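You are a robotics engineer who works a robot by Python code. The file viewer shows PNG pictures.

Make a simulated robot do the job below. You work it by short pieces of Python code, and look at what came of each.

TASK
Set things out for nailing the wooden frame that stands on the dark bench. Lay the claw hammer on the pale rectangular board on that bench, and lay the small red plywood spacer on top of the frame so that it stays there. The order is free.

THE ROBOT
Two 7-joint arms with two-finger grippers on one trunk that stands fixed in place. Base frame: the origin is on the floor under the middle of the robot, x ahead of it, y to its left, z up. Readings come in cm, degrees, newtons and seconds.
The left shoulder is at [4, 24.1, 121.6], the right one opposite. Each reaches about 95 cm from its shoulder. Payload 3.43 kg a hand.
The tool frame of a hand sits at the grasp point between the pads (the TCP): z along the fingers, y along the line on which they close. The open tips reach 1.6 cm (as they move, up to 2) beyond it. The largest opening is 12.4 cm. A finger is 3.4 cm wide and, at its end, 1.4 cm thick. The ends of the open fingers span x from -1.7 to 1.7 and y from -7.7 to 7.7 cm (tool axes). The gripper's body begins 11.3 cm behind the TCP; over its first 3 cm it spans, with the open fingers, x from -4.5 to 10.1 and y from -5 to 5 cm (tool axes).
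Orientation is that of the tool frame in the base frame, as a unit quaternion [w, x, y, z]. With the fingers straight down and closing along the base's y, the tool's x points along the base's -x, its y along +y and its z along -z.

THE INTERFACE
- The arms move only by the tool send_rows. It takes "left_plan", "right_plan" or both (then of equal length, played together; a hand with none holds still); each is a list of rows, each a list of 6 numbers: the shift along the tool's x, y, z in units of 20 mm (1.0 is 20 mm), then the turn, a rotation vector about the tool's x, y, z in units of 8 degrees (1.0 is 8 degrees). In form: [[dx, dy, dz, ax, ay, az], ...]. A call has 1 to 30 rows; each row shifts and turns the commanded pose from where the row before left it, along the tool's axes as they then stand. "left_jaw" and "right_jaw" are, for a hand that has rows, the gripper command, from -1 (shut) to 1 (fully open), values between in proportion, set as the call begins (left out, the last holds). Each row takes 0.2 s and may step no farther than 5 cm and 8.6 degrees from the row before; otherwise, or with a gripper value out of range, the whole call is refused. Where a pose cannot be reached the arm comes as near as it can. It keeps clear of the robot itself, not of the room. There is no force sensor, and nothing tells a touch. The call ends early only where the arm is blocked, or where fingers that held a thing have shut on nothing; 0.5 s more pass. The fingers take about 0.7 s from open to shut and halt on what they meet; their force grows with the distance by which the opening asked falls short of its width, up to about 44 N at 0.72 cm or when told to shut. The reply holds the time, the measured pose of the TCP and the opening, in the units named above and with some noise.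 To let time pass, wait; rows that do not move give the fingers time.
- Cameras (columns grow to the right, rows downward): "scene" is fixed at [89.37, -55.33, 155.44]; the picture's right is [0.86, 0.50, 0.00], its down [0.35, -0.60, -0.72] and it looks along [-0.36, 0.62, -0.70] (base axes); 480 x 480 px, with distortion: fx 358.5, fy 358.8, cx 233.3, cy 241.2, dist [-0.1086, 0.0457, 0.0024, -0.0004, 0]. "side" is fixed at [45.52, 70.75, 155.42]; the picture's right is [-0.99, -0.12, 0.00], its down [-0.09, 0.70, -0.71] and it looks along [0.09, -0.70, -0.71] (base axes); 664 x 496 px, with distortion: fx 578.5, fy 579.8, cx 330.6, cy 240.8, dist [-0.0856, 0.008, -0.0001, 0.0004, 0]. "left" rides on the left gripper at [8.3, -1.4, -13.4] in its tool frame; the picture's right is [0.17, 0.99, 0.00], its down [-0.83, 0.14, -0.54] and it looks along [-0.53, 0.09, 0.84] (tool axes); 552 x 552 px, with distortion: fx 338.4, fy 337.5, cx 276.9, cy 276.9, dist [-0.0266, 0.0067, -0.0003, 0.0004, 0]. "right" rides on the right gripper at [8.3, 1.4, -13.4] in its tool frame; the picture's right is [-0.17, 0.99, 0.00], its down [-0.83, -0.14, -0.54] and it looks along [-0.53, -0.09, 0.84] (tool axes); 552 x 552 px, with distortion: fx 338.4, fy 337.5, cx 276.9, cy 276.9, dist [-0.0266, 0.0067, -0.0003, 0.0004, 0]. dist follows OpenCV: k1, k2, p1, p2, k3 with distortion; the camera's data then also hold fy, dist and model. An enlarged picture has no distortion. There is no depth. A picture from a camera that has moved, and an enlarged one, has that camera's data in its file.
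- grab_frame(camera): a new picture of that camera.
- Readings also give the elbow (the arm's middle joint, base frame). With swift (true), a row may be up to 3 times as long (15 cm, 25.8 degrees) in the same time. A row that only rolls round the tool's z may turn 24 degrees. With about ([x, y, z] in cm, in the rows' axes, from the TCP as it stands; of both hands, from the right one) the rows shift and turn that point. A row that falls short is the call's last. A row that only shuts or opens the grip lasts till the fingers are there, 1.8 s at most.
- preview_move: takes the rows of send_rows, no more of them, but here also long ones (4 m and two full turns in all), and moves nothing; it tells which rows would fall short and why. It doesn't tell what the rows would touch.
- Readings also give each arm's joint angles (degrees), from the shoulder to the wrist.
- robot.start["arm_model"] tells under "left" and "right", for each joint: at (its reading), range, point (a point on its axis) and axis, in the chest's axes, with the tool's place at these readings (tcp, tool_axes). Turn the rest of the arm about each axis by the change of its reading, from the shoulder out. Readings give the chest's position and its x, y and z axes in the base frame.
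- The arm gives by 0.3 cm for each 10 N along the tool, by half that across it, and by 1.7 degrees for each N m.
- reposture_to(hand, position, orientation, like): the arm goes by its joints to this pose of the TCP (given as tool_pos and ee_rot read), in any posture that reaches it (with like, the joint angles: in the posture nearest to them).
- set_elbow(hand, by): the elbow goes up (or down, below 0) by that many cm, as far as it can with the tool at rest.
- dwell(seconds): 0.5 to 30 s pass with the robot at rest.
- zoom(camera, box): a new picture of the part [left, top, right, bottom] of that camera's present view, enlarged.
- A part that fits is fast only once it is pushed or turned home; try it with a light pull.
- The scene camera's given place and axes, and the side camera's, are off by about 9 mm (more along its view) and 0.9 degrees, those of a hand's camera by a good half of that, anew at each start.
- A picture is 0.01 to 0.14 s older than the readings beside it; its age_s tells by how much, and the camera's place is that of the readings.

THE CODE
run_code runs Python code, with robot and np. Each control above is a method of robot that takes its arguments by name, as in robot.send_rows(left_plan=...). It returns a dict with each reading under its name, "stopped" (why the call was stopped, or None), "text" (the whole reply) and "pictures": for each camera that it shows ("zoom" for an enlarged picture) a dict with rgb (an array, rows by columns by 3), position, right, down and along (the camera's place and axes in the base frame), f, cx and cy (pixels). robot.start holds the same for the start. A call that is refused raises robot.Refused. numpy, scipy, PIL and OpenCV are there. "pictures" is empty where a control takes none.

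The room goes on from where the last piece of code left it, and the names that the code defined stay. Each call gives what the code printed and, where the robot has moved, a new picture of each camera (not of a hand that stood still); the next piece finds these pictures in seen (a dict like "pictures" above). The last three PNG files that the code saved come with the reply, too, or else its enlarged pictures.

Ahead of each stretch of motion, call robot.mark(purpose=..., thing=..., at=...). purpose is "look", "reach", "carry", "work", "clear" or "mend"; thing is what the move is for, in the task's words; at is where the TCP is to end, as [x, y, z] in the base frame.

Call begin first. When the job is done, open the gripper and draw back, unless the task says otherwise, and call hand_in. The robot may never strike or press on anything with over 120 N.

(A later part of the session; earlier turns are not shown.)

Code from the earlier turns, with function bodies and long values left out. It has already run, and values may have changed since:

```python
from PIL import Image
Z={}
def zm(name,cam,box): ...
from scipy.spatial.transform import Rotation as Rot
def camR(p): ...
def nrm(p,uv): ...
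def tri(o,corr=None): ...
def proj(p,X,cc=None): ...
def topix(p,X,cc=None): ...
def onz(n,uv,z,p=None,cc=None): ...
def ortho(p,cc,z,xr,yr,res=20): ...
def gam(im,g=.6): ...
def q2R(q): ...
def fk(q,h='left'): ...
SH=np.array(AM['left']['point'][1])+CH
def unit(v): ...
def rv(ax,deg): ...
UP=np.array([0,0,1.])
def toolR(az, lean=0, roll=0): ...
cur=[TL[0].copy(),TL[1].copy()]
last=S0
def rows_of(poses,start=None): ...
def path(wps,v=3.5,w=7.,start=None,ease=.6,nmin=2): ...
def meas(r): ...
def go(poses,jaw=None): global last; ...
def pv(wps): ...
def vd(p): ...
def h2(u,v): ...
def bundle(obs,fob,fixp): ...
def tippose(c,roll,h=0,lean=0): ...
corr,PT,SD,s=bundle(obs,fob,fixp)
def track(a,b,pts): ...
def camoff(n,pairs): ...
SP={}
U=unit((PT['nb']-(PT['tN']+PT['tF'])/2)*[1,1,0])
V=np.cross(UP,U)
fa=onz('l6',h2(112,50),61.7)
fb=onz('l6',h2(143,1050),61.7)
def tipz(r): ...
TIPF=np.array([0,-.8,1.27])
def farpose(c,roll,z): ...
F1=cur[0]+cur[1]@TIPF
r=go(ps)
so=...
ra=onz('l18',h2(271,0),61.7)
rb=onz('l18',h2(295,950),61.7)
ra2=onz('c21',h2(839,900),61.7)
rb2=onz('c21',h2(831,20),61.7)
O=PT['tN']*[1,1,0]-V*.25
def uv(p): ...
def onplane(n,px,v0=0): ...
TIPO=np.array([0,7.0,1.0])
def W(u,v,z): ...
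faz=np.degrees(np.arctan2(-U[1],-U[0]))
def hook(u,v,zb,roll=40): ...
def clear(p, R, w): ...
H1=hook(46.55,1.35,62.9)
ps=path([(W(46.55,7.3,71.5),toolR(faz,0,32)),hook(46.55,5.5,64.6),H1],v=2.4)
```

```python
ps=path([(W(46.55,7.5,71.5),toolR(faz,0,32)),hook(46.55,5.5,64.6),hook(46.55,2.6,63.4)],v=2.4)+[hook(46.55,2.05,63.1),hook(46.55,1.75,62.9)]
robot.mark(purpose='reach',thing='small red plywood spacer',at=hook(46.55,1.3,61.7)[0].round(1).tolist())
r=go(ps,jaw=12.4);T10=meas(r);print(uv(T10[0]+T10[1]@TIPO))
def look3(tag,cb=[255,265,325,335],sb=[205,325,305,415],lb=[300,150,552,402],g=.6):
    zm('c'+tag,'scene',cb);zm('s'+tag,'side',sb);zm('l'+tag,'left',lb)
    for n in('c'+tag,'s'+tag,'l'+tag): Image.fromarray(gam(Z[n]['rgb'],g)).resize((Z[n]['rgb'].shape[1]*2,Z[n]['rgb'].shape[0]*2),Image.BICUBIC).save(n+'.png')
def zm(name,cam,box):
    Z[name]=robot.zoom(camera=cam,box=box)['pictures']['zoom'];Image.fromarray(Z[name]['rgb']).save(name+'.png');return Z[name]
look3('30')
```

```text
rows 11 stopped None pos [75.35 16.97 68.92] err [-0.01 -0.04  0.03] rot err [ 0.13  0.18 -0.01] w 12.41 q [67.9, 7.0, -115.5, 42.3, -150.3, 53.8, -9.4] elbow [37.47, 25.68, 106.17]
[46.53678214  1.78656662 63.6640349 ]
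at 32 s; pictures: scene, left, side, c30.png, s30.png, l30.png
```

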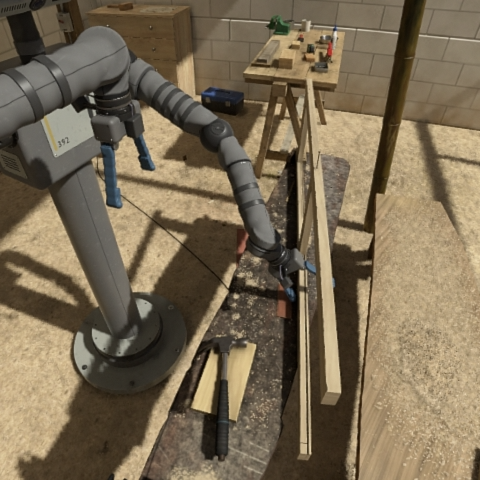

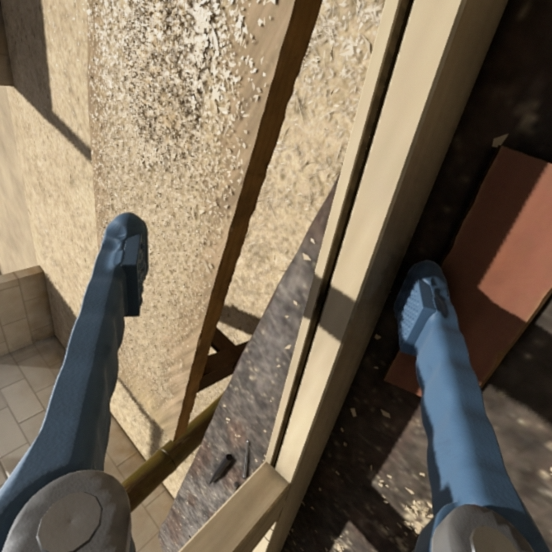

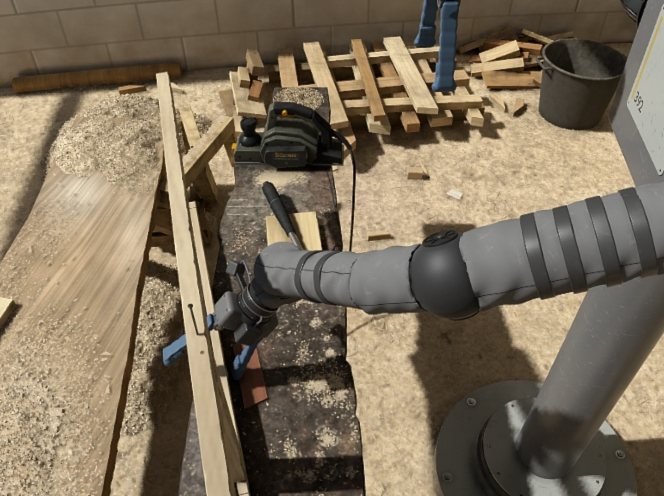

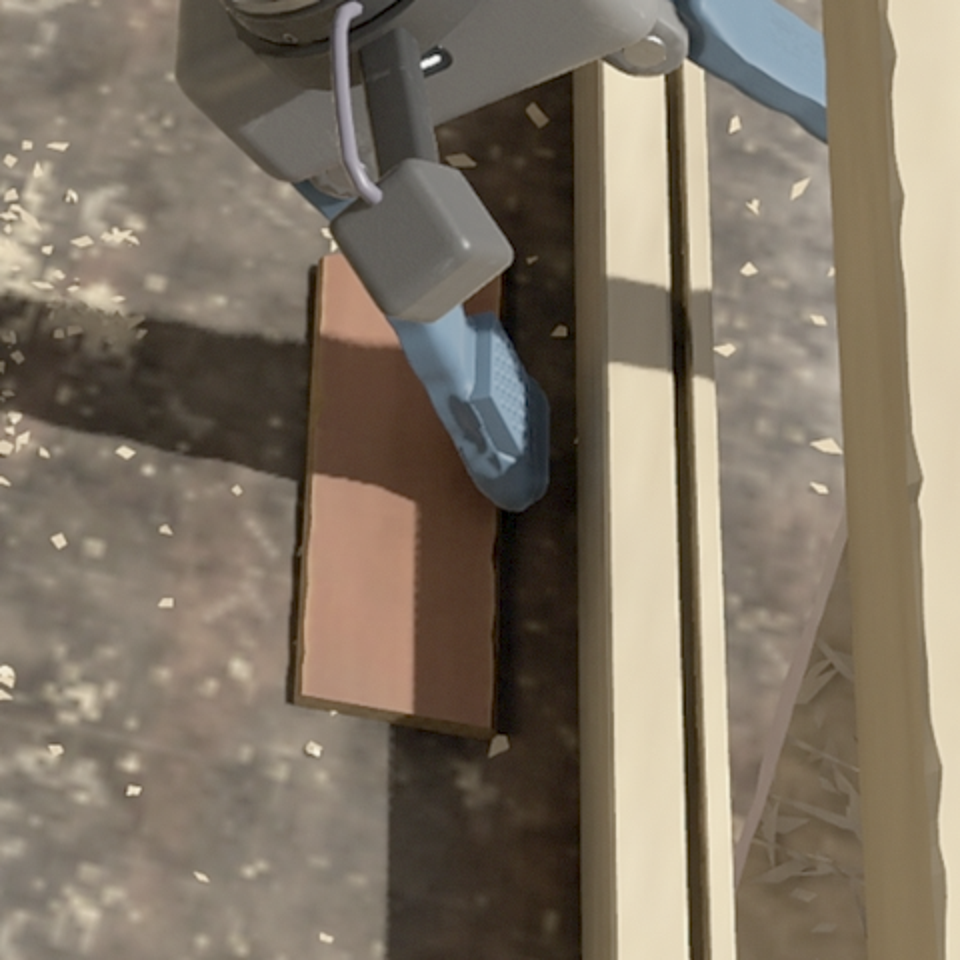

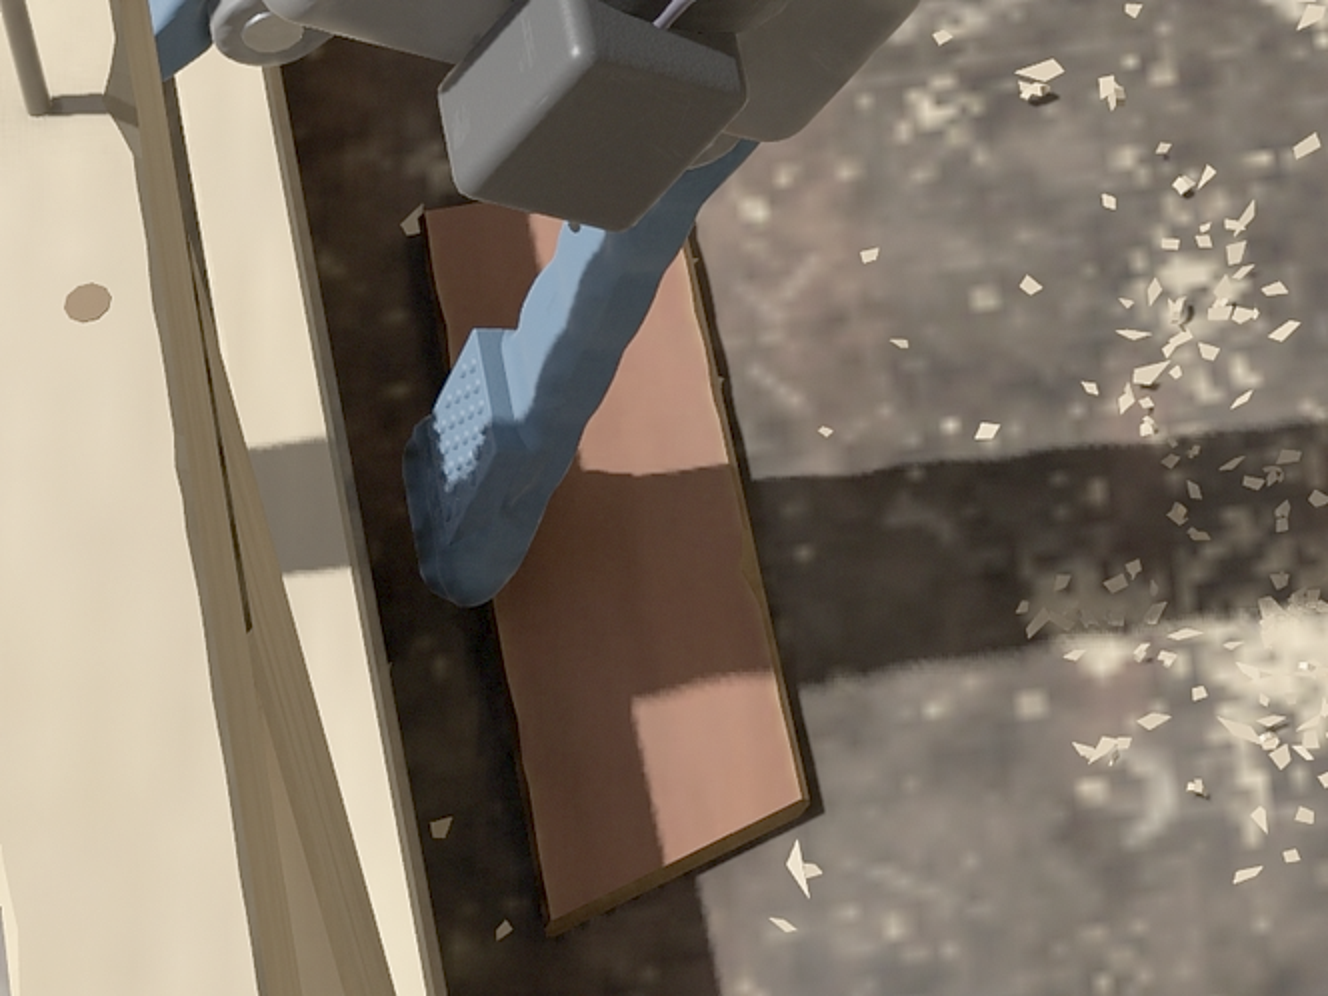

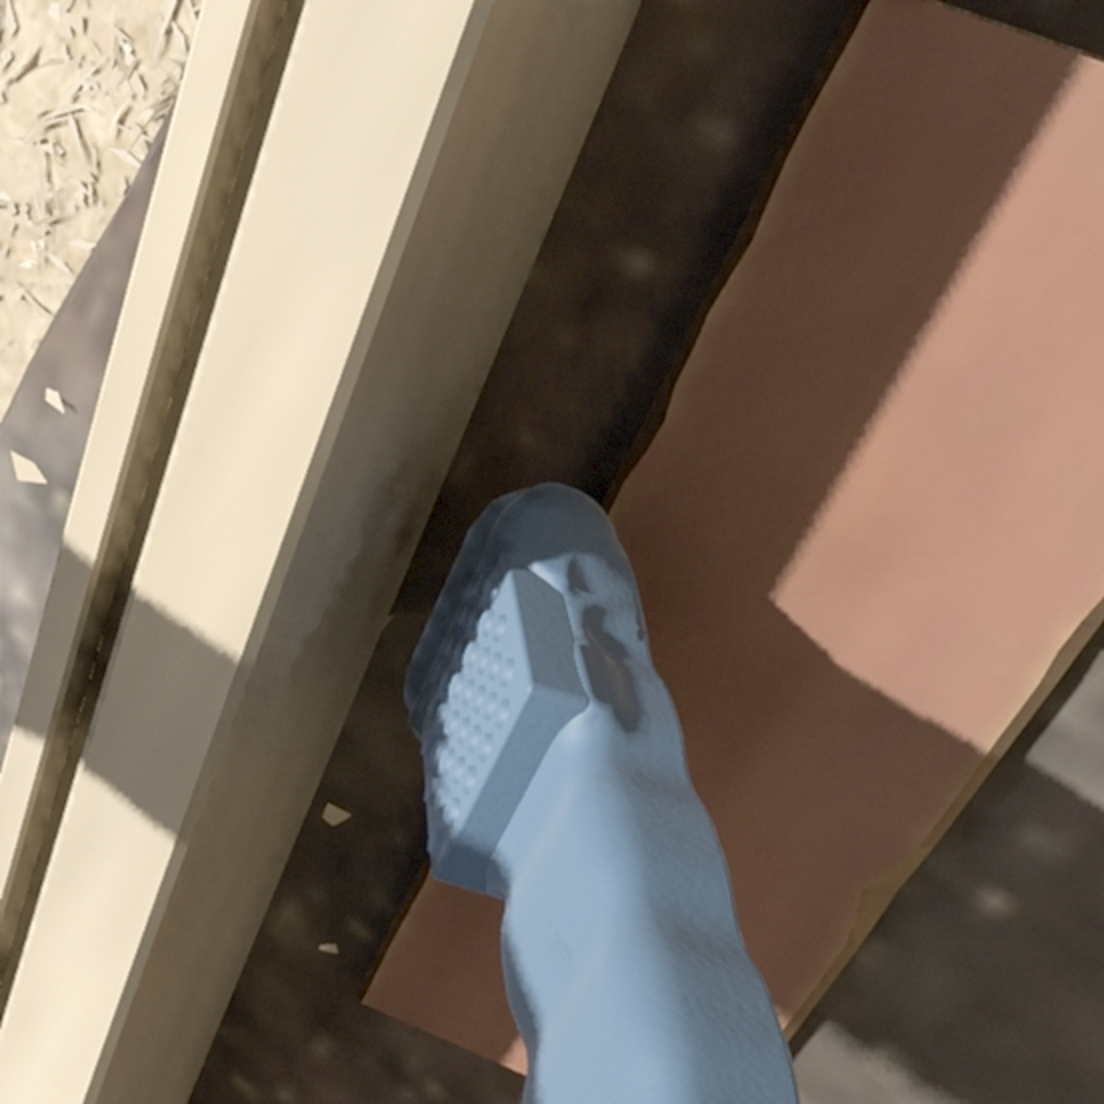

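```python
r=go([hook(46.55,1.45,62.6),hook(46.55,1.27,62.25),hook(46.55,1.25,61.9),hook(46.55,1.25,61.68)]);T11=meas(r);a=uv(T11[0]+T11[1]@TIPO);print(a,a[2]-.72)
robot.mark(purpose='work',thing='small red plywood spacer',at=hook(46.55,8.7,61.6)[0].round(1).tolist())
r=go([hook(46.55,v,z) for v,z in [(1.45,61.62),(1.85,61.58),(2.4,61.58),(3.0,61.58)]]);T11=meas(r);a=uv(T11[0]+T11[1]@TIPO);print(a,a[2]-.72)
zm('c31','scene',[245,265,315,335]);zm('s31','side',[205,325,305,415])
```

```text
rows 4 stopped None pos [75.77 17.18 67.76] err [-0.05 -0.02  0.09] rot err [ 0.13  0.18 -0.01] w 12.36 q [66.0, 5.0, -114.5, 36.6, -148.3, 51.0, -11.7] elbow [36.88, 24.48, 105.28]
[46.5693416   1.31812251 62.5040349 ] 61.784034897971026
rows 4 stopped None pos [74.63 16.61 68.2 ] err [0.42 0.08 0.63] rot err [ 0.13  0.18 -0.01] w 12.3 q [67.4, 7.0, -115.9, 43.3, -151.5, 54.2, -7.8] elbow [37.33, 25.87, 106.06]
[46.48096592  2.58961366 62.9440349 ] 62.22403489797102
at 34 s; pictures: scene, left, side, c31.png, s31.png
```

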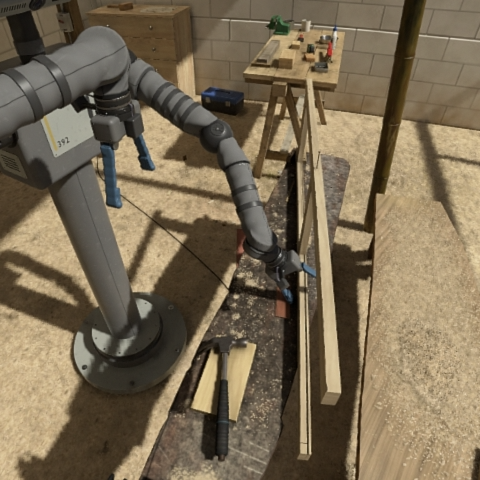

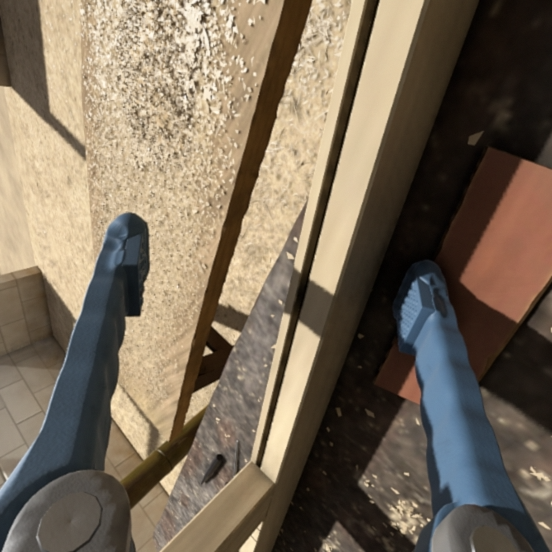

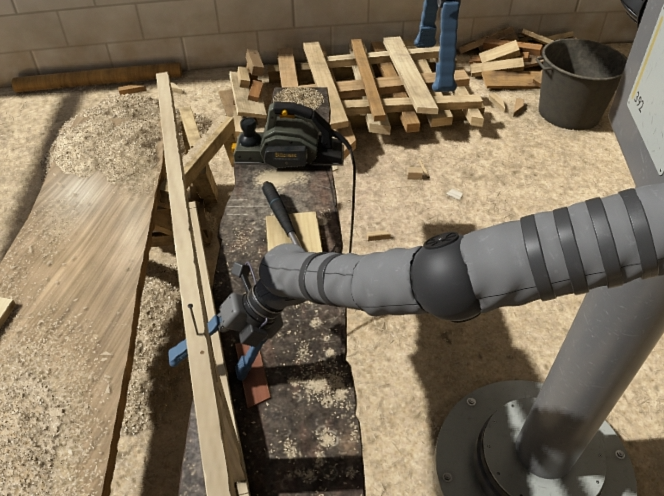

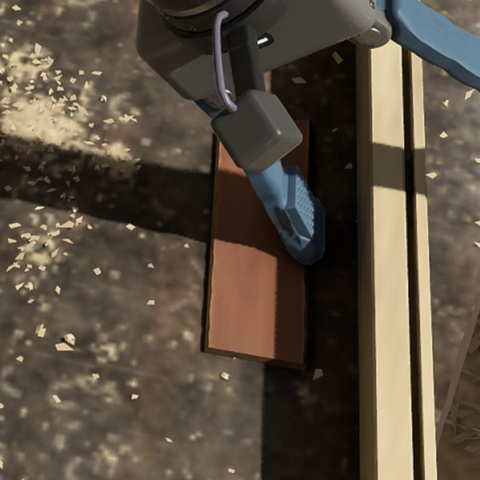

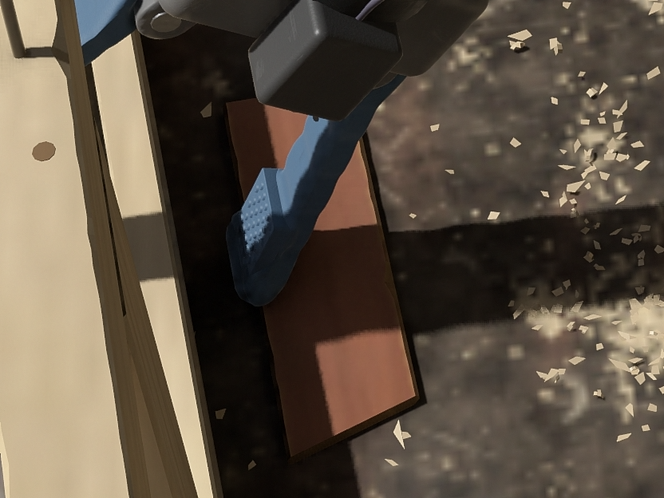

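```python
print(last['text'])
p,R,_,_=fk(last['left_joint angles']);print(uv(p+R@TIPO),np.degrees(Rot.from_matrix(R@cur[1].T).as_rotvec()))
look3('32',cb=[268,280,310,322],sb=[222,345,282,410],lb=[330,130,552,410],g=.5)
```

```text
clock: 34.3
left_tool_pos: [74.63, 16.61, 68.2]
left_ee_rot: [-0.284, 0.78, -0.525, 0.189]
left_gripper_width: 12.3
left_joint angles: [67.4, 7.0, -115.9, 43.3, -151.5, 54.2, -7.8]
left_elbow: [37.33, 25.87, 106.06]
right_tool_pos: [39.87, -11.52, 113.92]
right_ee_rot: [0.0, -0.101, 0.995, 0.001]
right_gripper_width: 12.41
right_joint angles: [113.0, 37.2, -87.6, 117.6, -105.7, 117.7, -149.1]
right_elbow: [32.49, -43.98, 133.77]
left joints allow a turn about the tool's z of: [180.0, -180.0]
chest position: [-0.0, -0.06, 121.51]
chest axes: [[1.0, 0.0, 0.0003], [0.0, 1.0, 0.0], [-0.0003, 0.0, 1.0]]
[46.54542649  2.65876262 62.89353707] [ 0.0190303   0.1788534  -0.02574898]
at 34 s; pictures: c32.png, s32.png, l32.png
```

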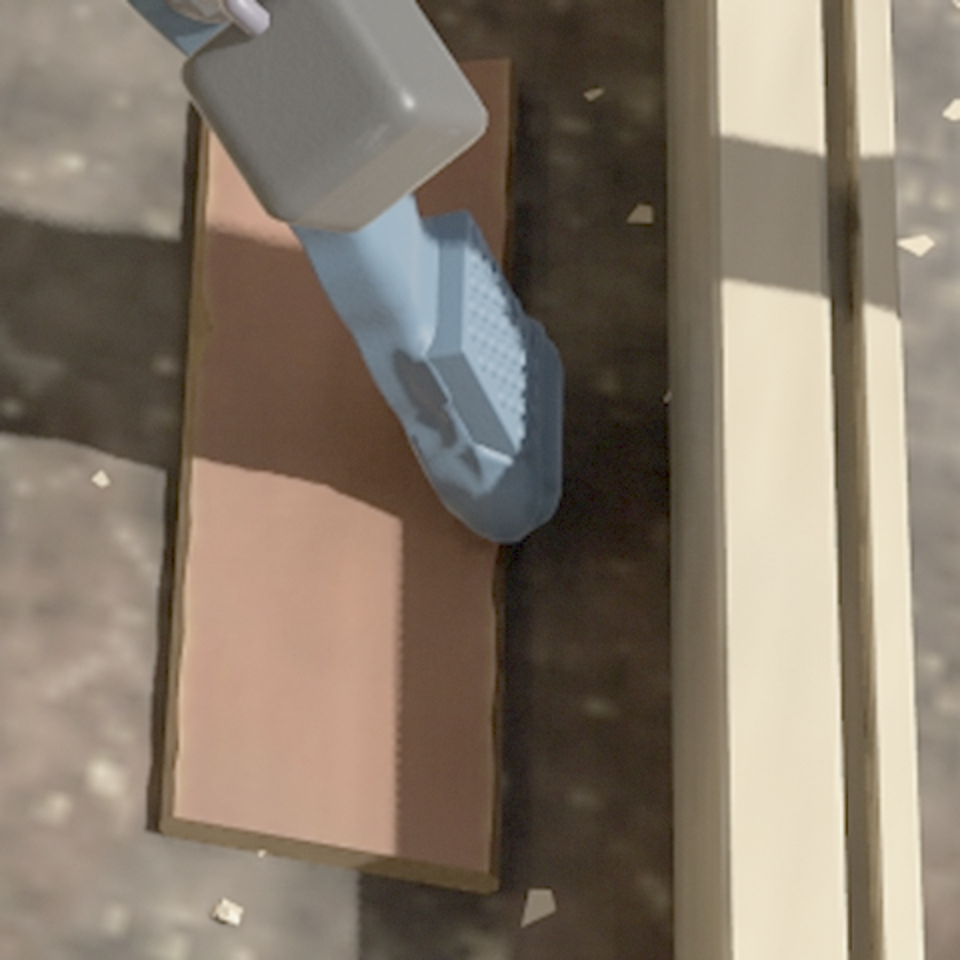

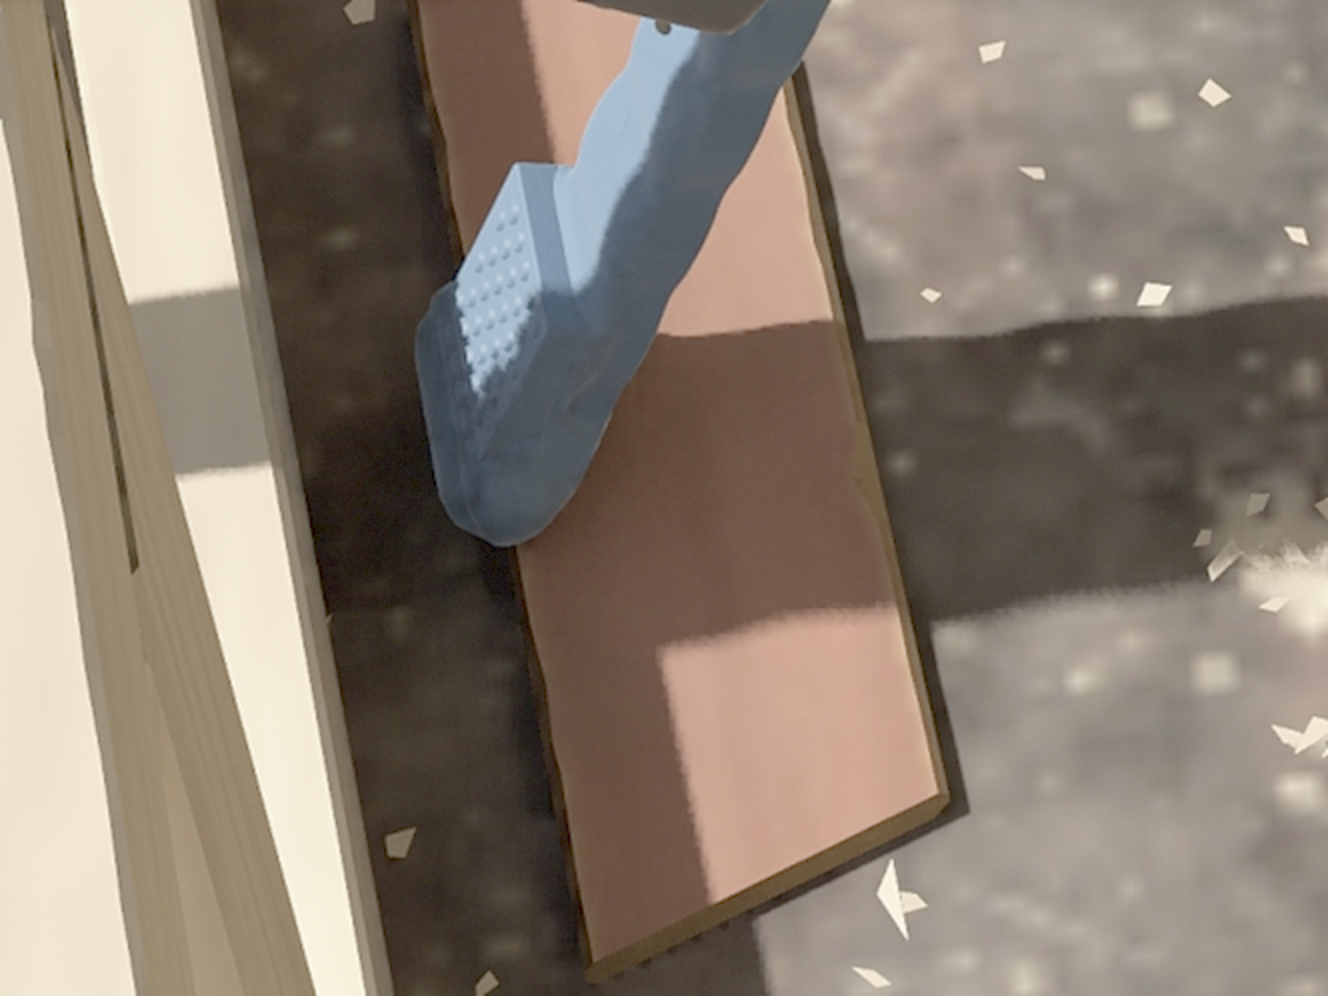

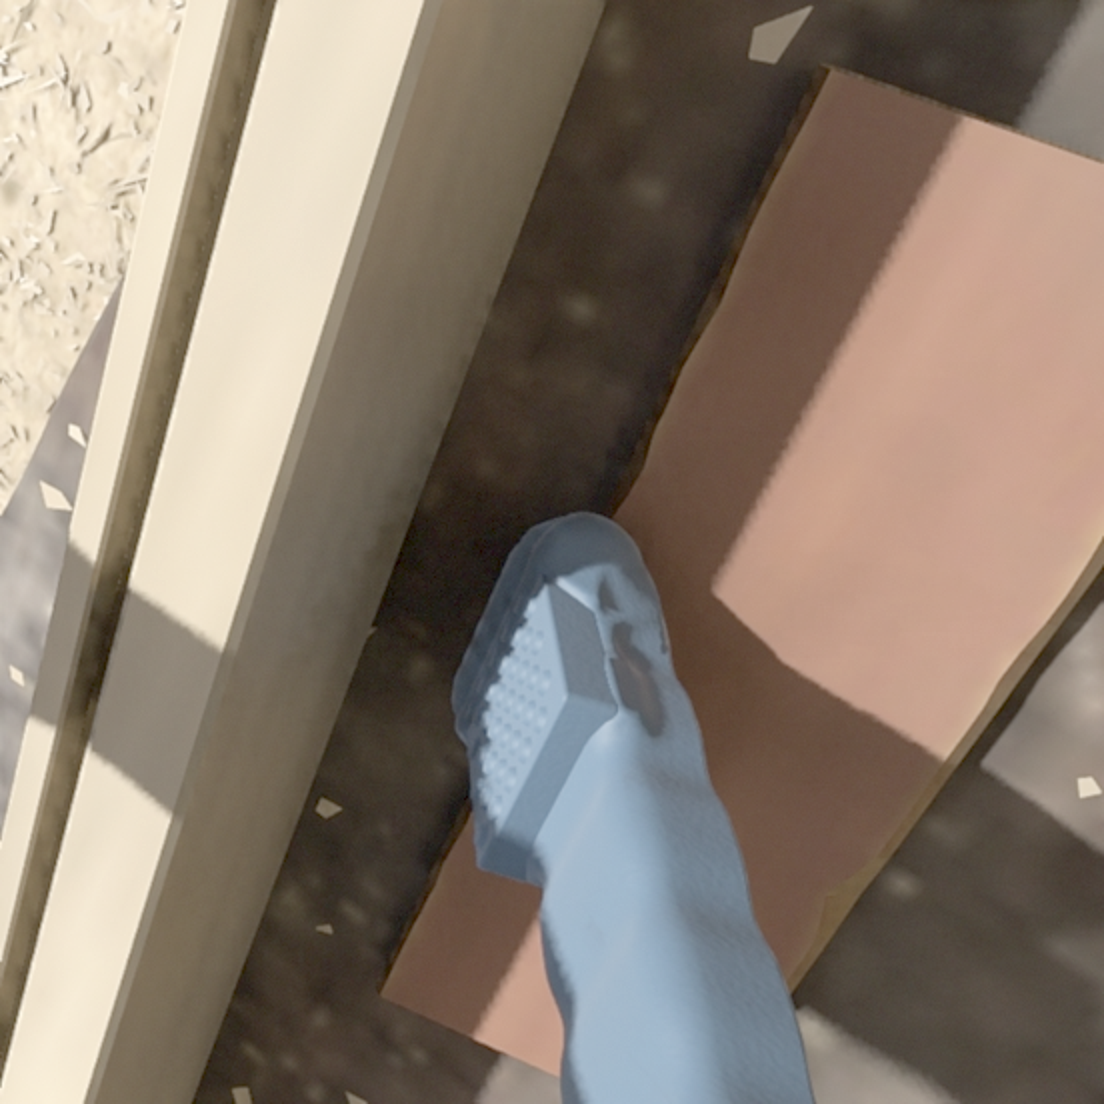

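```python
def rep(r,tip=None):
    tip=TIPO if tip is None else tip
    p,R=meas(r);q=fk(r['left_joint angles']);a=uv(p+R@tip)-[0,0,.72];b=uv(q[0]+[.13,-.04,0]+q[1]@tip)-[0,0,.72];c=uv(cur[0]+cur[1]@tip)-[0,0,.72]
    print('   tip',a.round(2),'fk',b.round(2),'cmd',c.round(2),'chest',r['chest axes'][0],'t',r['clock']);return (a+b)/2
robot.mark(purpose='mend',thing='small red plywood spacer',at=hook(46.55,1.5,61.85)[0].round(1).tolist())
r=go([hook(46.55,v,z) for v,z in [(2.7,62.1),(2.4,62.35),(1.9,62.35),(1.55,62.2),(1.5,62.0),(1.5,61.85)]]);rep(r)
zm('c33','scene',[268,280,310,322]);zm('s33','side',[222,345,282,410])
for n in('c33','s33'): Image.fromarray(gam(Z[n]['rgb'],.5)).resize((Z[n]['rgb'].shape[1]*2,Z[n]['rgb'].shape[0]*2),Image.BICUBIC).save(n+'.png')
```

```text
rows 6 stopped None pos [75.62 17.19 67.87] err [0.03 0.08 0.03] rot err [ 0.34  0.22 -0.1 ] w 12.39 q [66.1, 5.3, -114.9, 37.7, -149.2, 51.5, -10.7] elbow [36.88, 24.87, 105.45]
   tip [46.66  1.45 61.89] fk [46.61  1.47 61.79] cmd [46.55  1.5  61.85] chest [1.0, 0.0001, 0.0] t 36.2
at 36 s; pictures: scene, left, side, c33.png, s33.png
```

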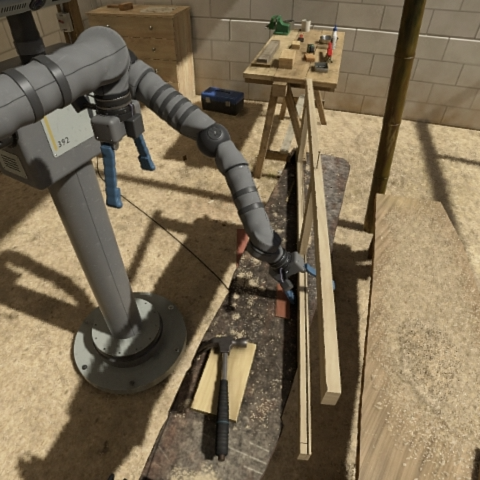

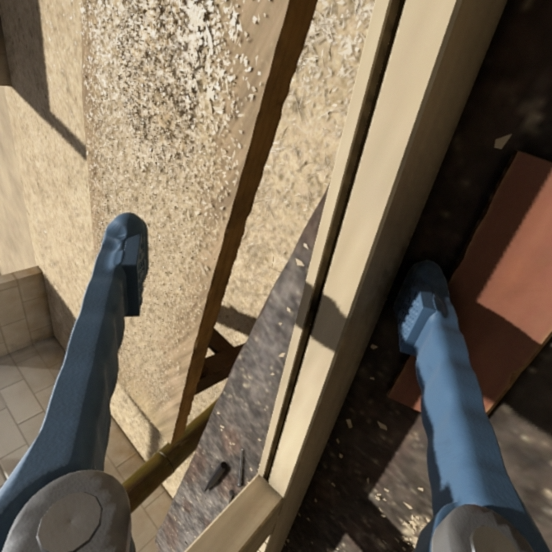

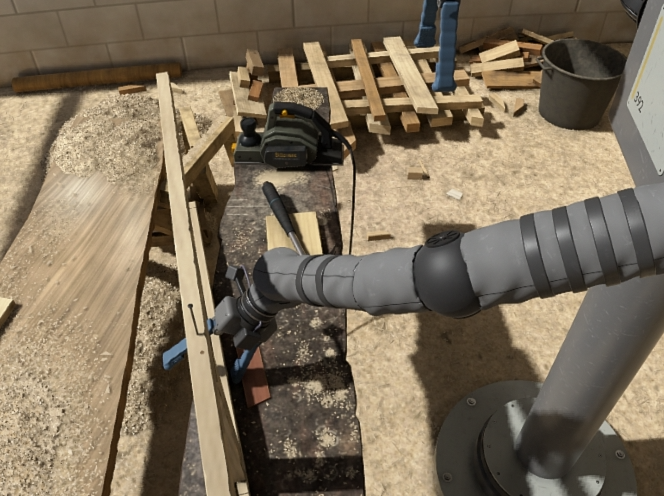

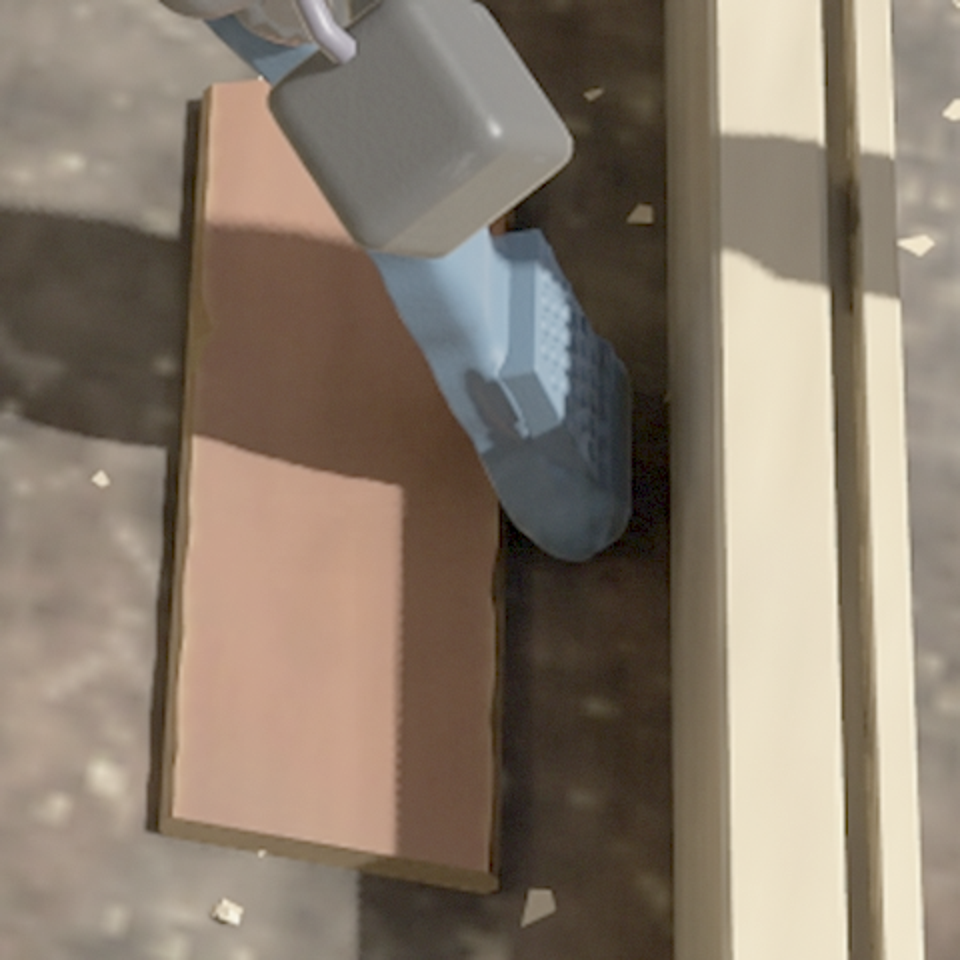

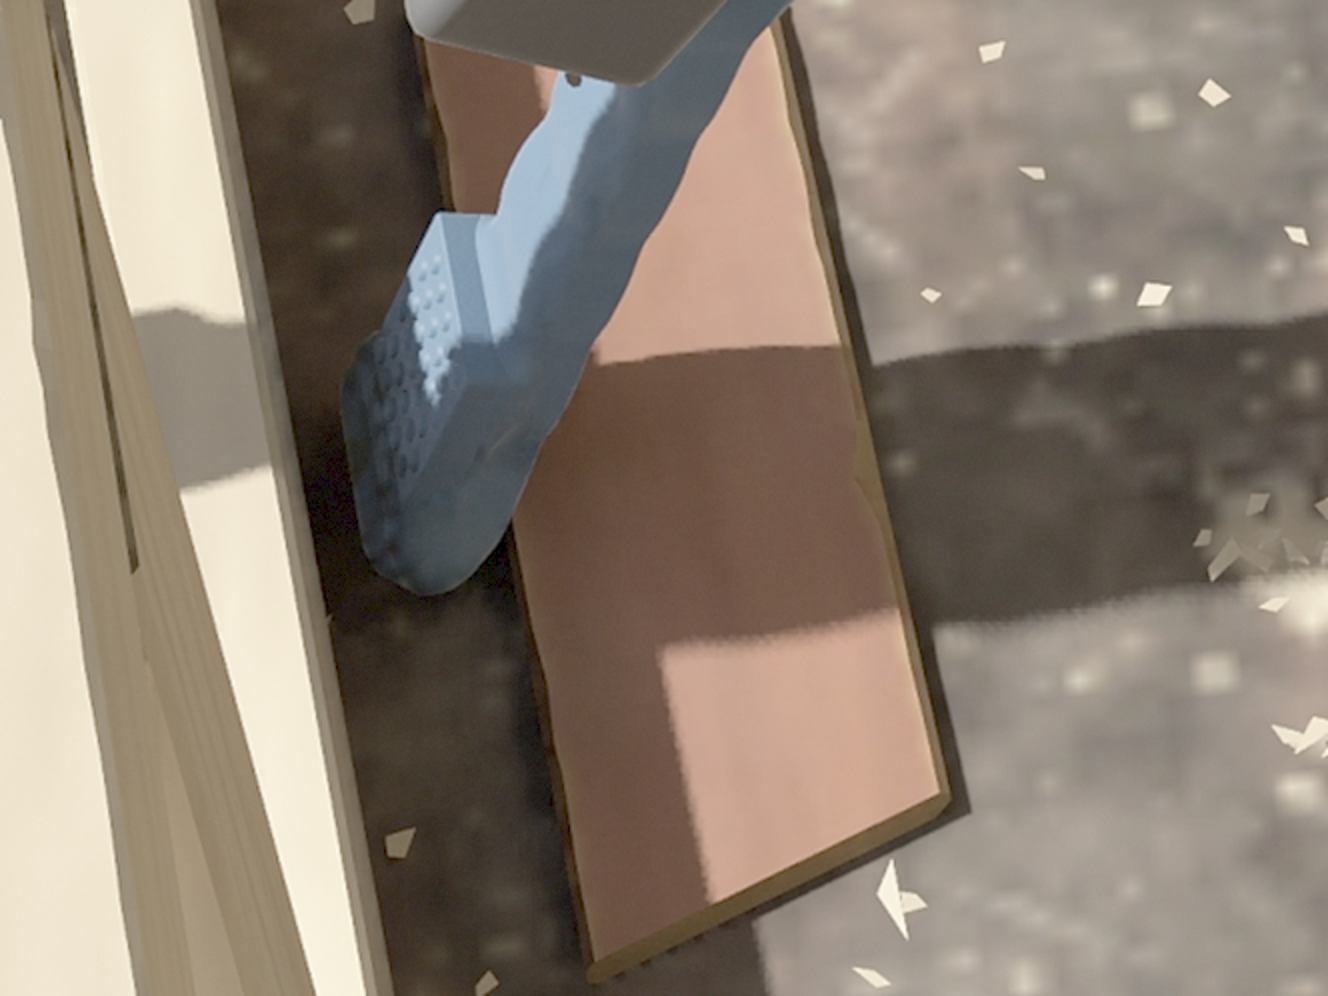

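```python
robot.mark(purpose='work',thing='small red plywood spacer',at=hook(46.55,8.7,61.75)[0].round(1).tolist())
r=go([hook(46.55,v,z) for v,z in [(1.58,61.78),(1.7,61.72),(1.85,61.7),(2.0,61.7),(2.15,61.7),(2.3,61.7)]]);a=rep(r)
zm('c34','scene',[268,280,310,322]);zm('s34','side',[222,345,282,410])
for n in('c34','s34'): Image.fromarray(gam(Z[n]['rgb'],.5)).resize((Z[n]['rgb'].shape[1]*2,Z[n]['rgb'].shape[0]*2),Image.BICUBIC).save(n+'.png')
```

```text
rows 6 stopped None pos [74.86 16.78 67.84] err [ 0.01 -0.02  0.15] rot err [ 0.26 -0.08  0.03] w 12.38 q [66.7, 6.4, -115.8, 41.4, -151.3, 53.2, -8.1] elbow [37.2, 25.25, 105.5]
   tip [46.55  2.29 61.84] fk [46.61  2.25 61.76] cmd [46.55  2.3  61.7 ] chest [1.0, 0.0, 0.0001] t 37.8
at 38 s; pictures: scene, left, side, c34.png, s34.png
```

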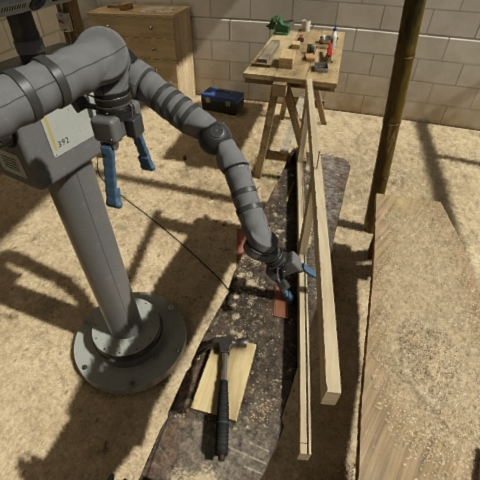

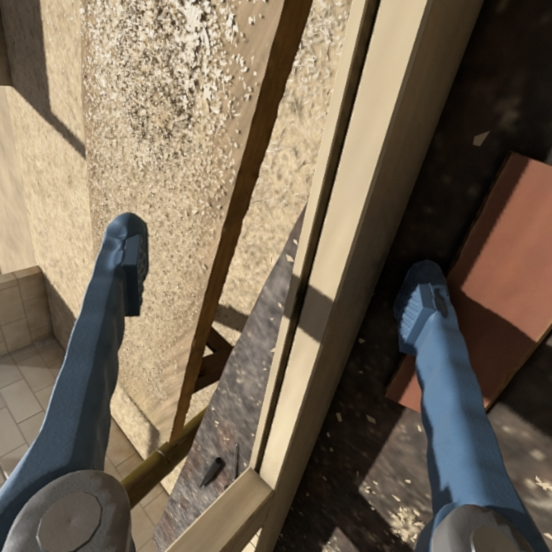

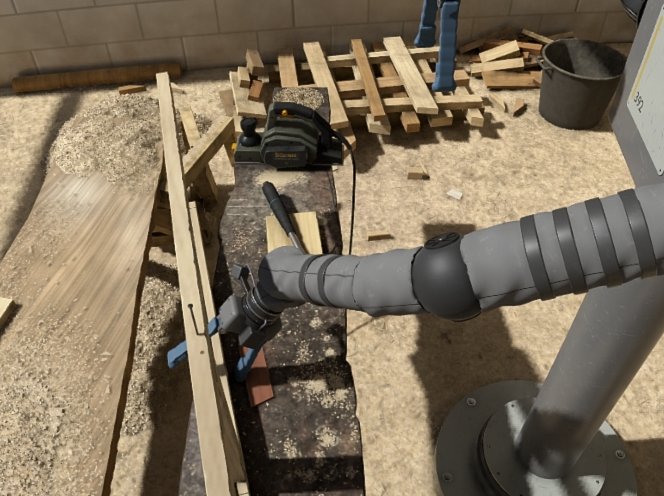

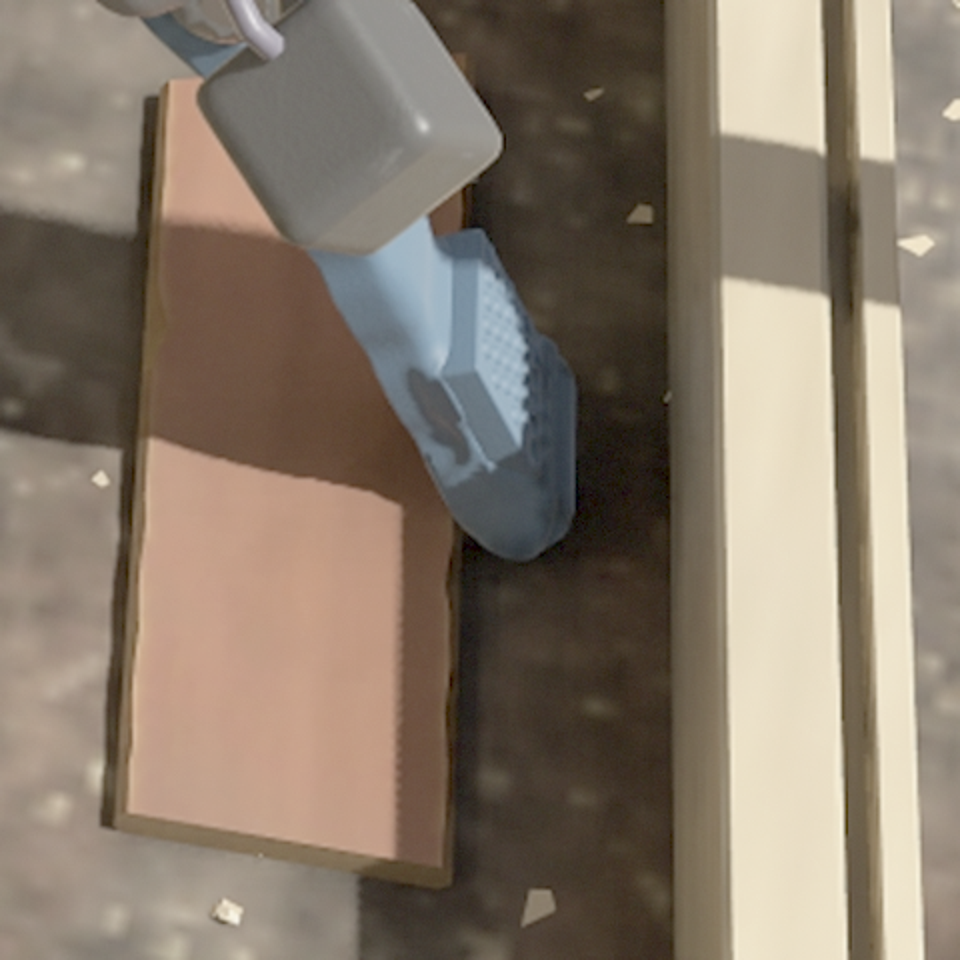

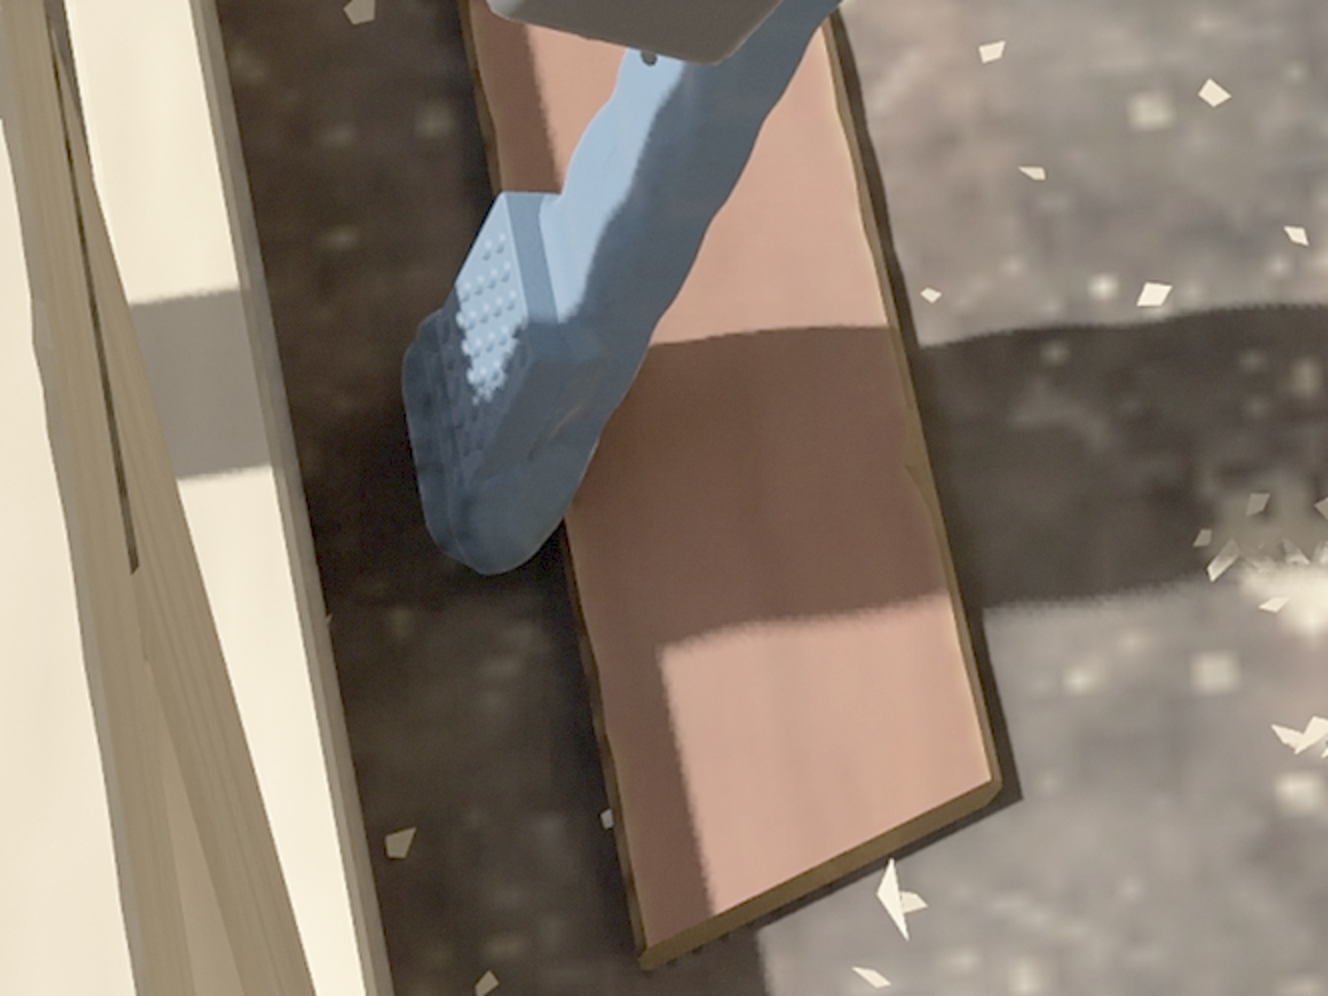

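```python
def pull(v0,v1,step=.22,z=61.68):
    n=int(round((v1-v0)/step))+1
    wt=np.minimum(1,np.minimum(np.arange(n)+1.5,n-np.arange(n)+1)/3);vs=v0+np.cumsum(wt)/wt.sum()*(v1-v0)
    return rep(go([hook(46.55,v,z) for v in vs]))
a=pull(2.3,5.2)
if a[2]<61.98: a=pull(5.2,8.6,.25)
zm('c35','scene',[225,255,310,340]);zm('s35','side',[220,310,350,420])
```

```text
rows 14 stopped None pos [72.21 15.74 67.69] err [0.03 0.06 0.02] rot err [ 0.26  0.1  -0.04] w 12.38 q [68.4, 9.1, -118.0, 51.7, -156.3, 58.7, -2.3] elbow [37.4, 27.06, 106.52]
   tip [46.62  5.15 61.7 ] fk [46.66  5.15 61.75] cmd [46.55  5.2  61.68] chest [1.0, 0.0, 0.0] t 40.9
rows 15 stopped None pos [68.88 14.48 67.87] err [-0.16  0.1   0.2 ] rot err [ 0.19  0.19 -0.16] w 12.38 q [69.9, 11.0, -120.1, 61.5, -161.2, 64.7, 3.0] elbow [38.01, 28.35, 107.4]
   tip [46.74  8.72 61.89] fk [46.64  8.63 61.85] cmd [46.55  8.6  61.68] chest [1.0, 0.0, 0.0] t 44.3
at 44 s; pictures: scene, left, side, c35.png, s35.png
```

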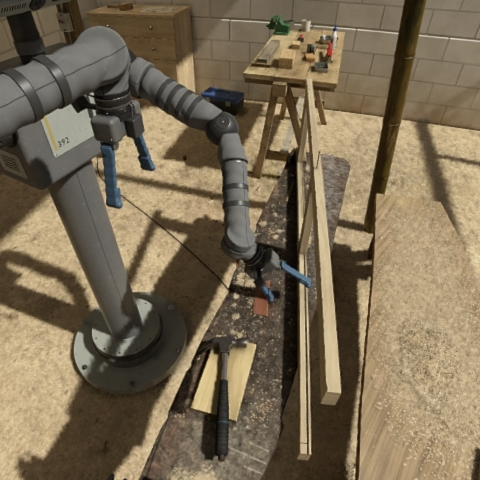

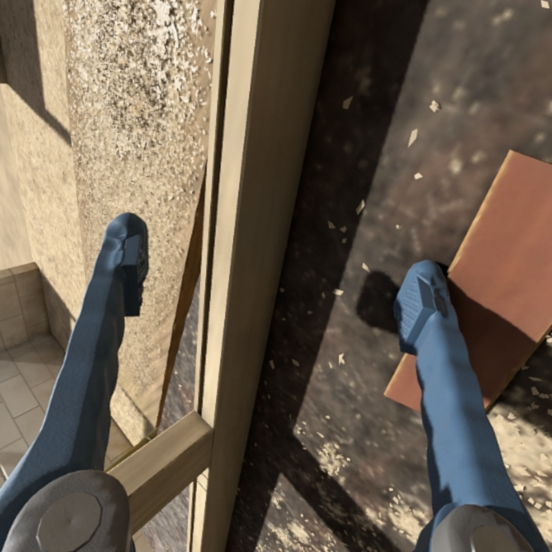

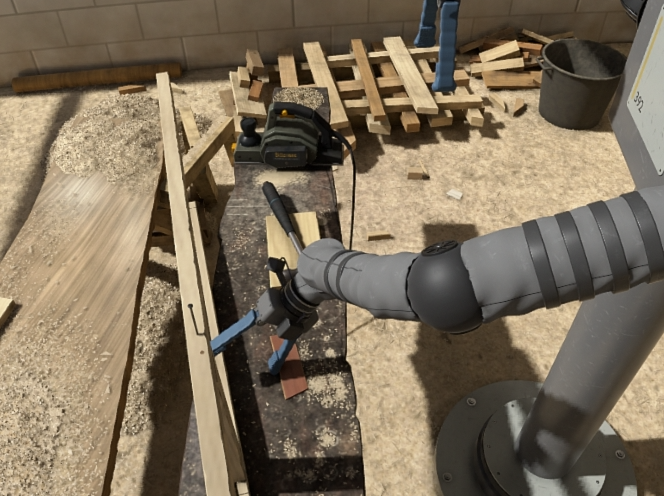

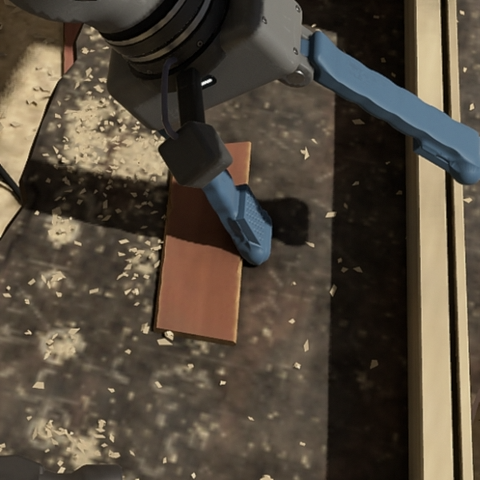

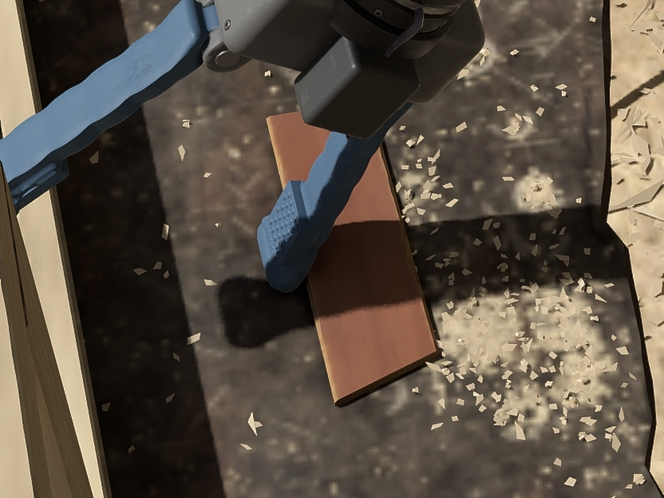

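```python
Z['l35']=seen['left']
SP['A']=tri([('s35',(267,116)),('c35',(236,340)),('l35',(511,150))],corr)[0]
SP['D']=tri([('s35',(336,401)),('c35',(251,142)),('l35',(386,394))],corr)[0]
SP['B']=onz('c35',(156,327),62.15);SP['C']=onz('s35',(436,350),62.2)
for k in 'ABCD': print(k,uv(SP[k]).round(2))
SC=np.mean(list(SP.values()),0);su=unit((SP['C']+SP['D']-SP['A']-SP['B'])*[1,1,0]);sv=np.cross(UP,su);saz=np.degrees(np.arctan2(-su[1],-su[0]));print(uv(SC),saz,faz)
RS=toolR(saz);GS=SC.copy();GS[2]=63.7
p1=hook(46.55,8.45,61.95);p2=hook(46.55,8.45,62.7)
ps=[p1,p2]+path([hook(46.55,11,63.6,32),hook(46.55,15.5,63.8,15),(GS+UP*1.6,RS)],v=2.2,w=6,start=p2)
print([clear(p,R,12.4) for p,R in ps],[clear(p,R,6) for p,R in ps])
t=pv(ps+[(GS,RS)])
if 'every row is in reach' in t['text'] and min(clear(p,R,w) for p,R in ps for w in (6,9,12.4))>.9:
    robot.mark(purpose='reach',thing='small red plywood spacer',at=GS.round(1).tolist())
    r=go(ps,jaw=5.8);T12=meas(r)
    look3('36',cb=[230,265,300,335],sb=[245,315,345,410],lb=[110,50,450,390])
```

```text
A [39.58  9.57 62.25]
B [39.94 14.02 62.15]
C [52.9  13.93 62.2 ]
D [54.    9.5  62.13]
[46.6043364  11.75738571 62.18163643] -67.73906984008167 -67.41092880679486
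[3.97, 4.72, 4.47, 3.86, 2.5, 1.39, 2.07, 3.13, 3.85] [1.91, 2.66, 2.65, 2.76, 3.03, 3.87, 5.22, 6.32, 6.8]
every row is in reach
rows 9 stopped None pos [61.75 11.52 65.36] err [0.02 0.09 0.06] rot err [-0.19  0.13 -0.09] w 5.83 q [67.2, 9.6, -106.5, 44.7, -111.8, 70.6, -48.4] elbow [37.39, 27.31, 106.82]
at 47 s; pictures: scene, left, side, c36.png, s36.png, l36.png
```

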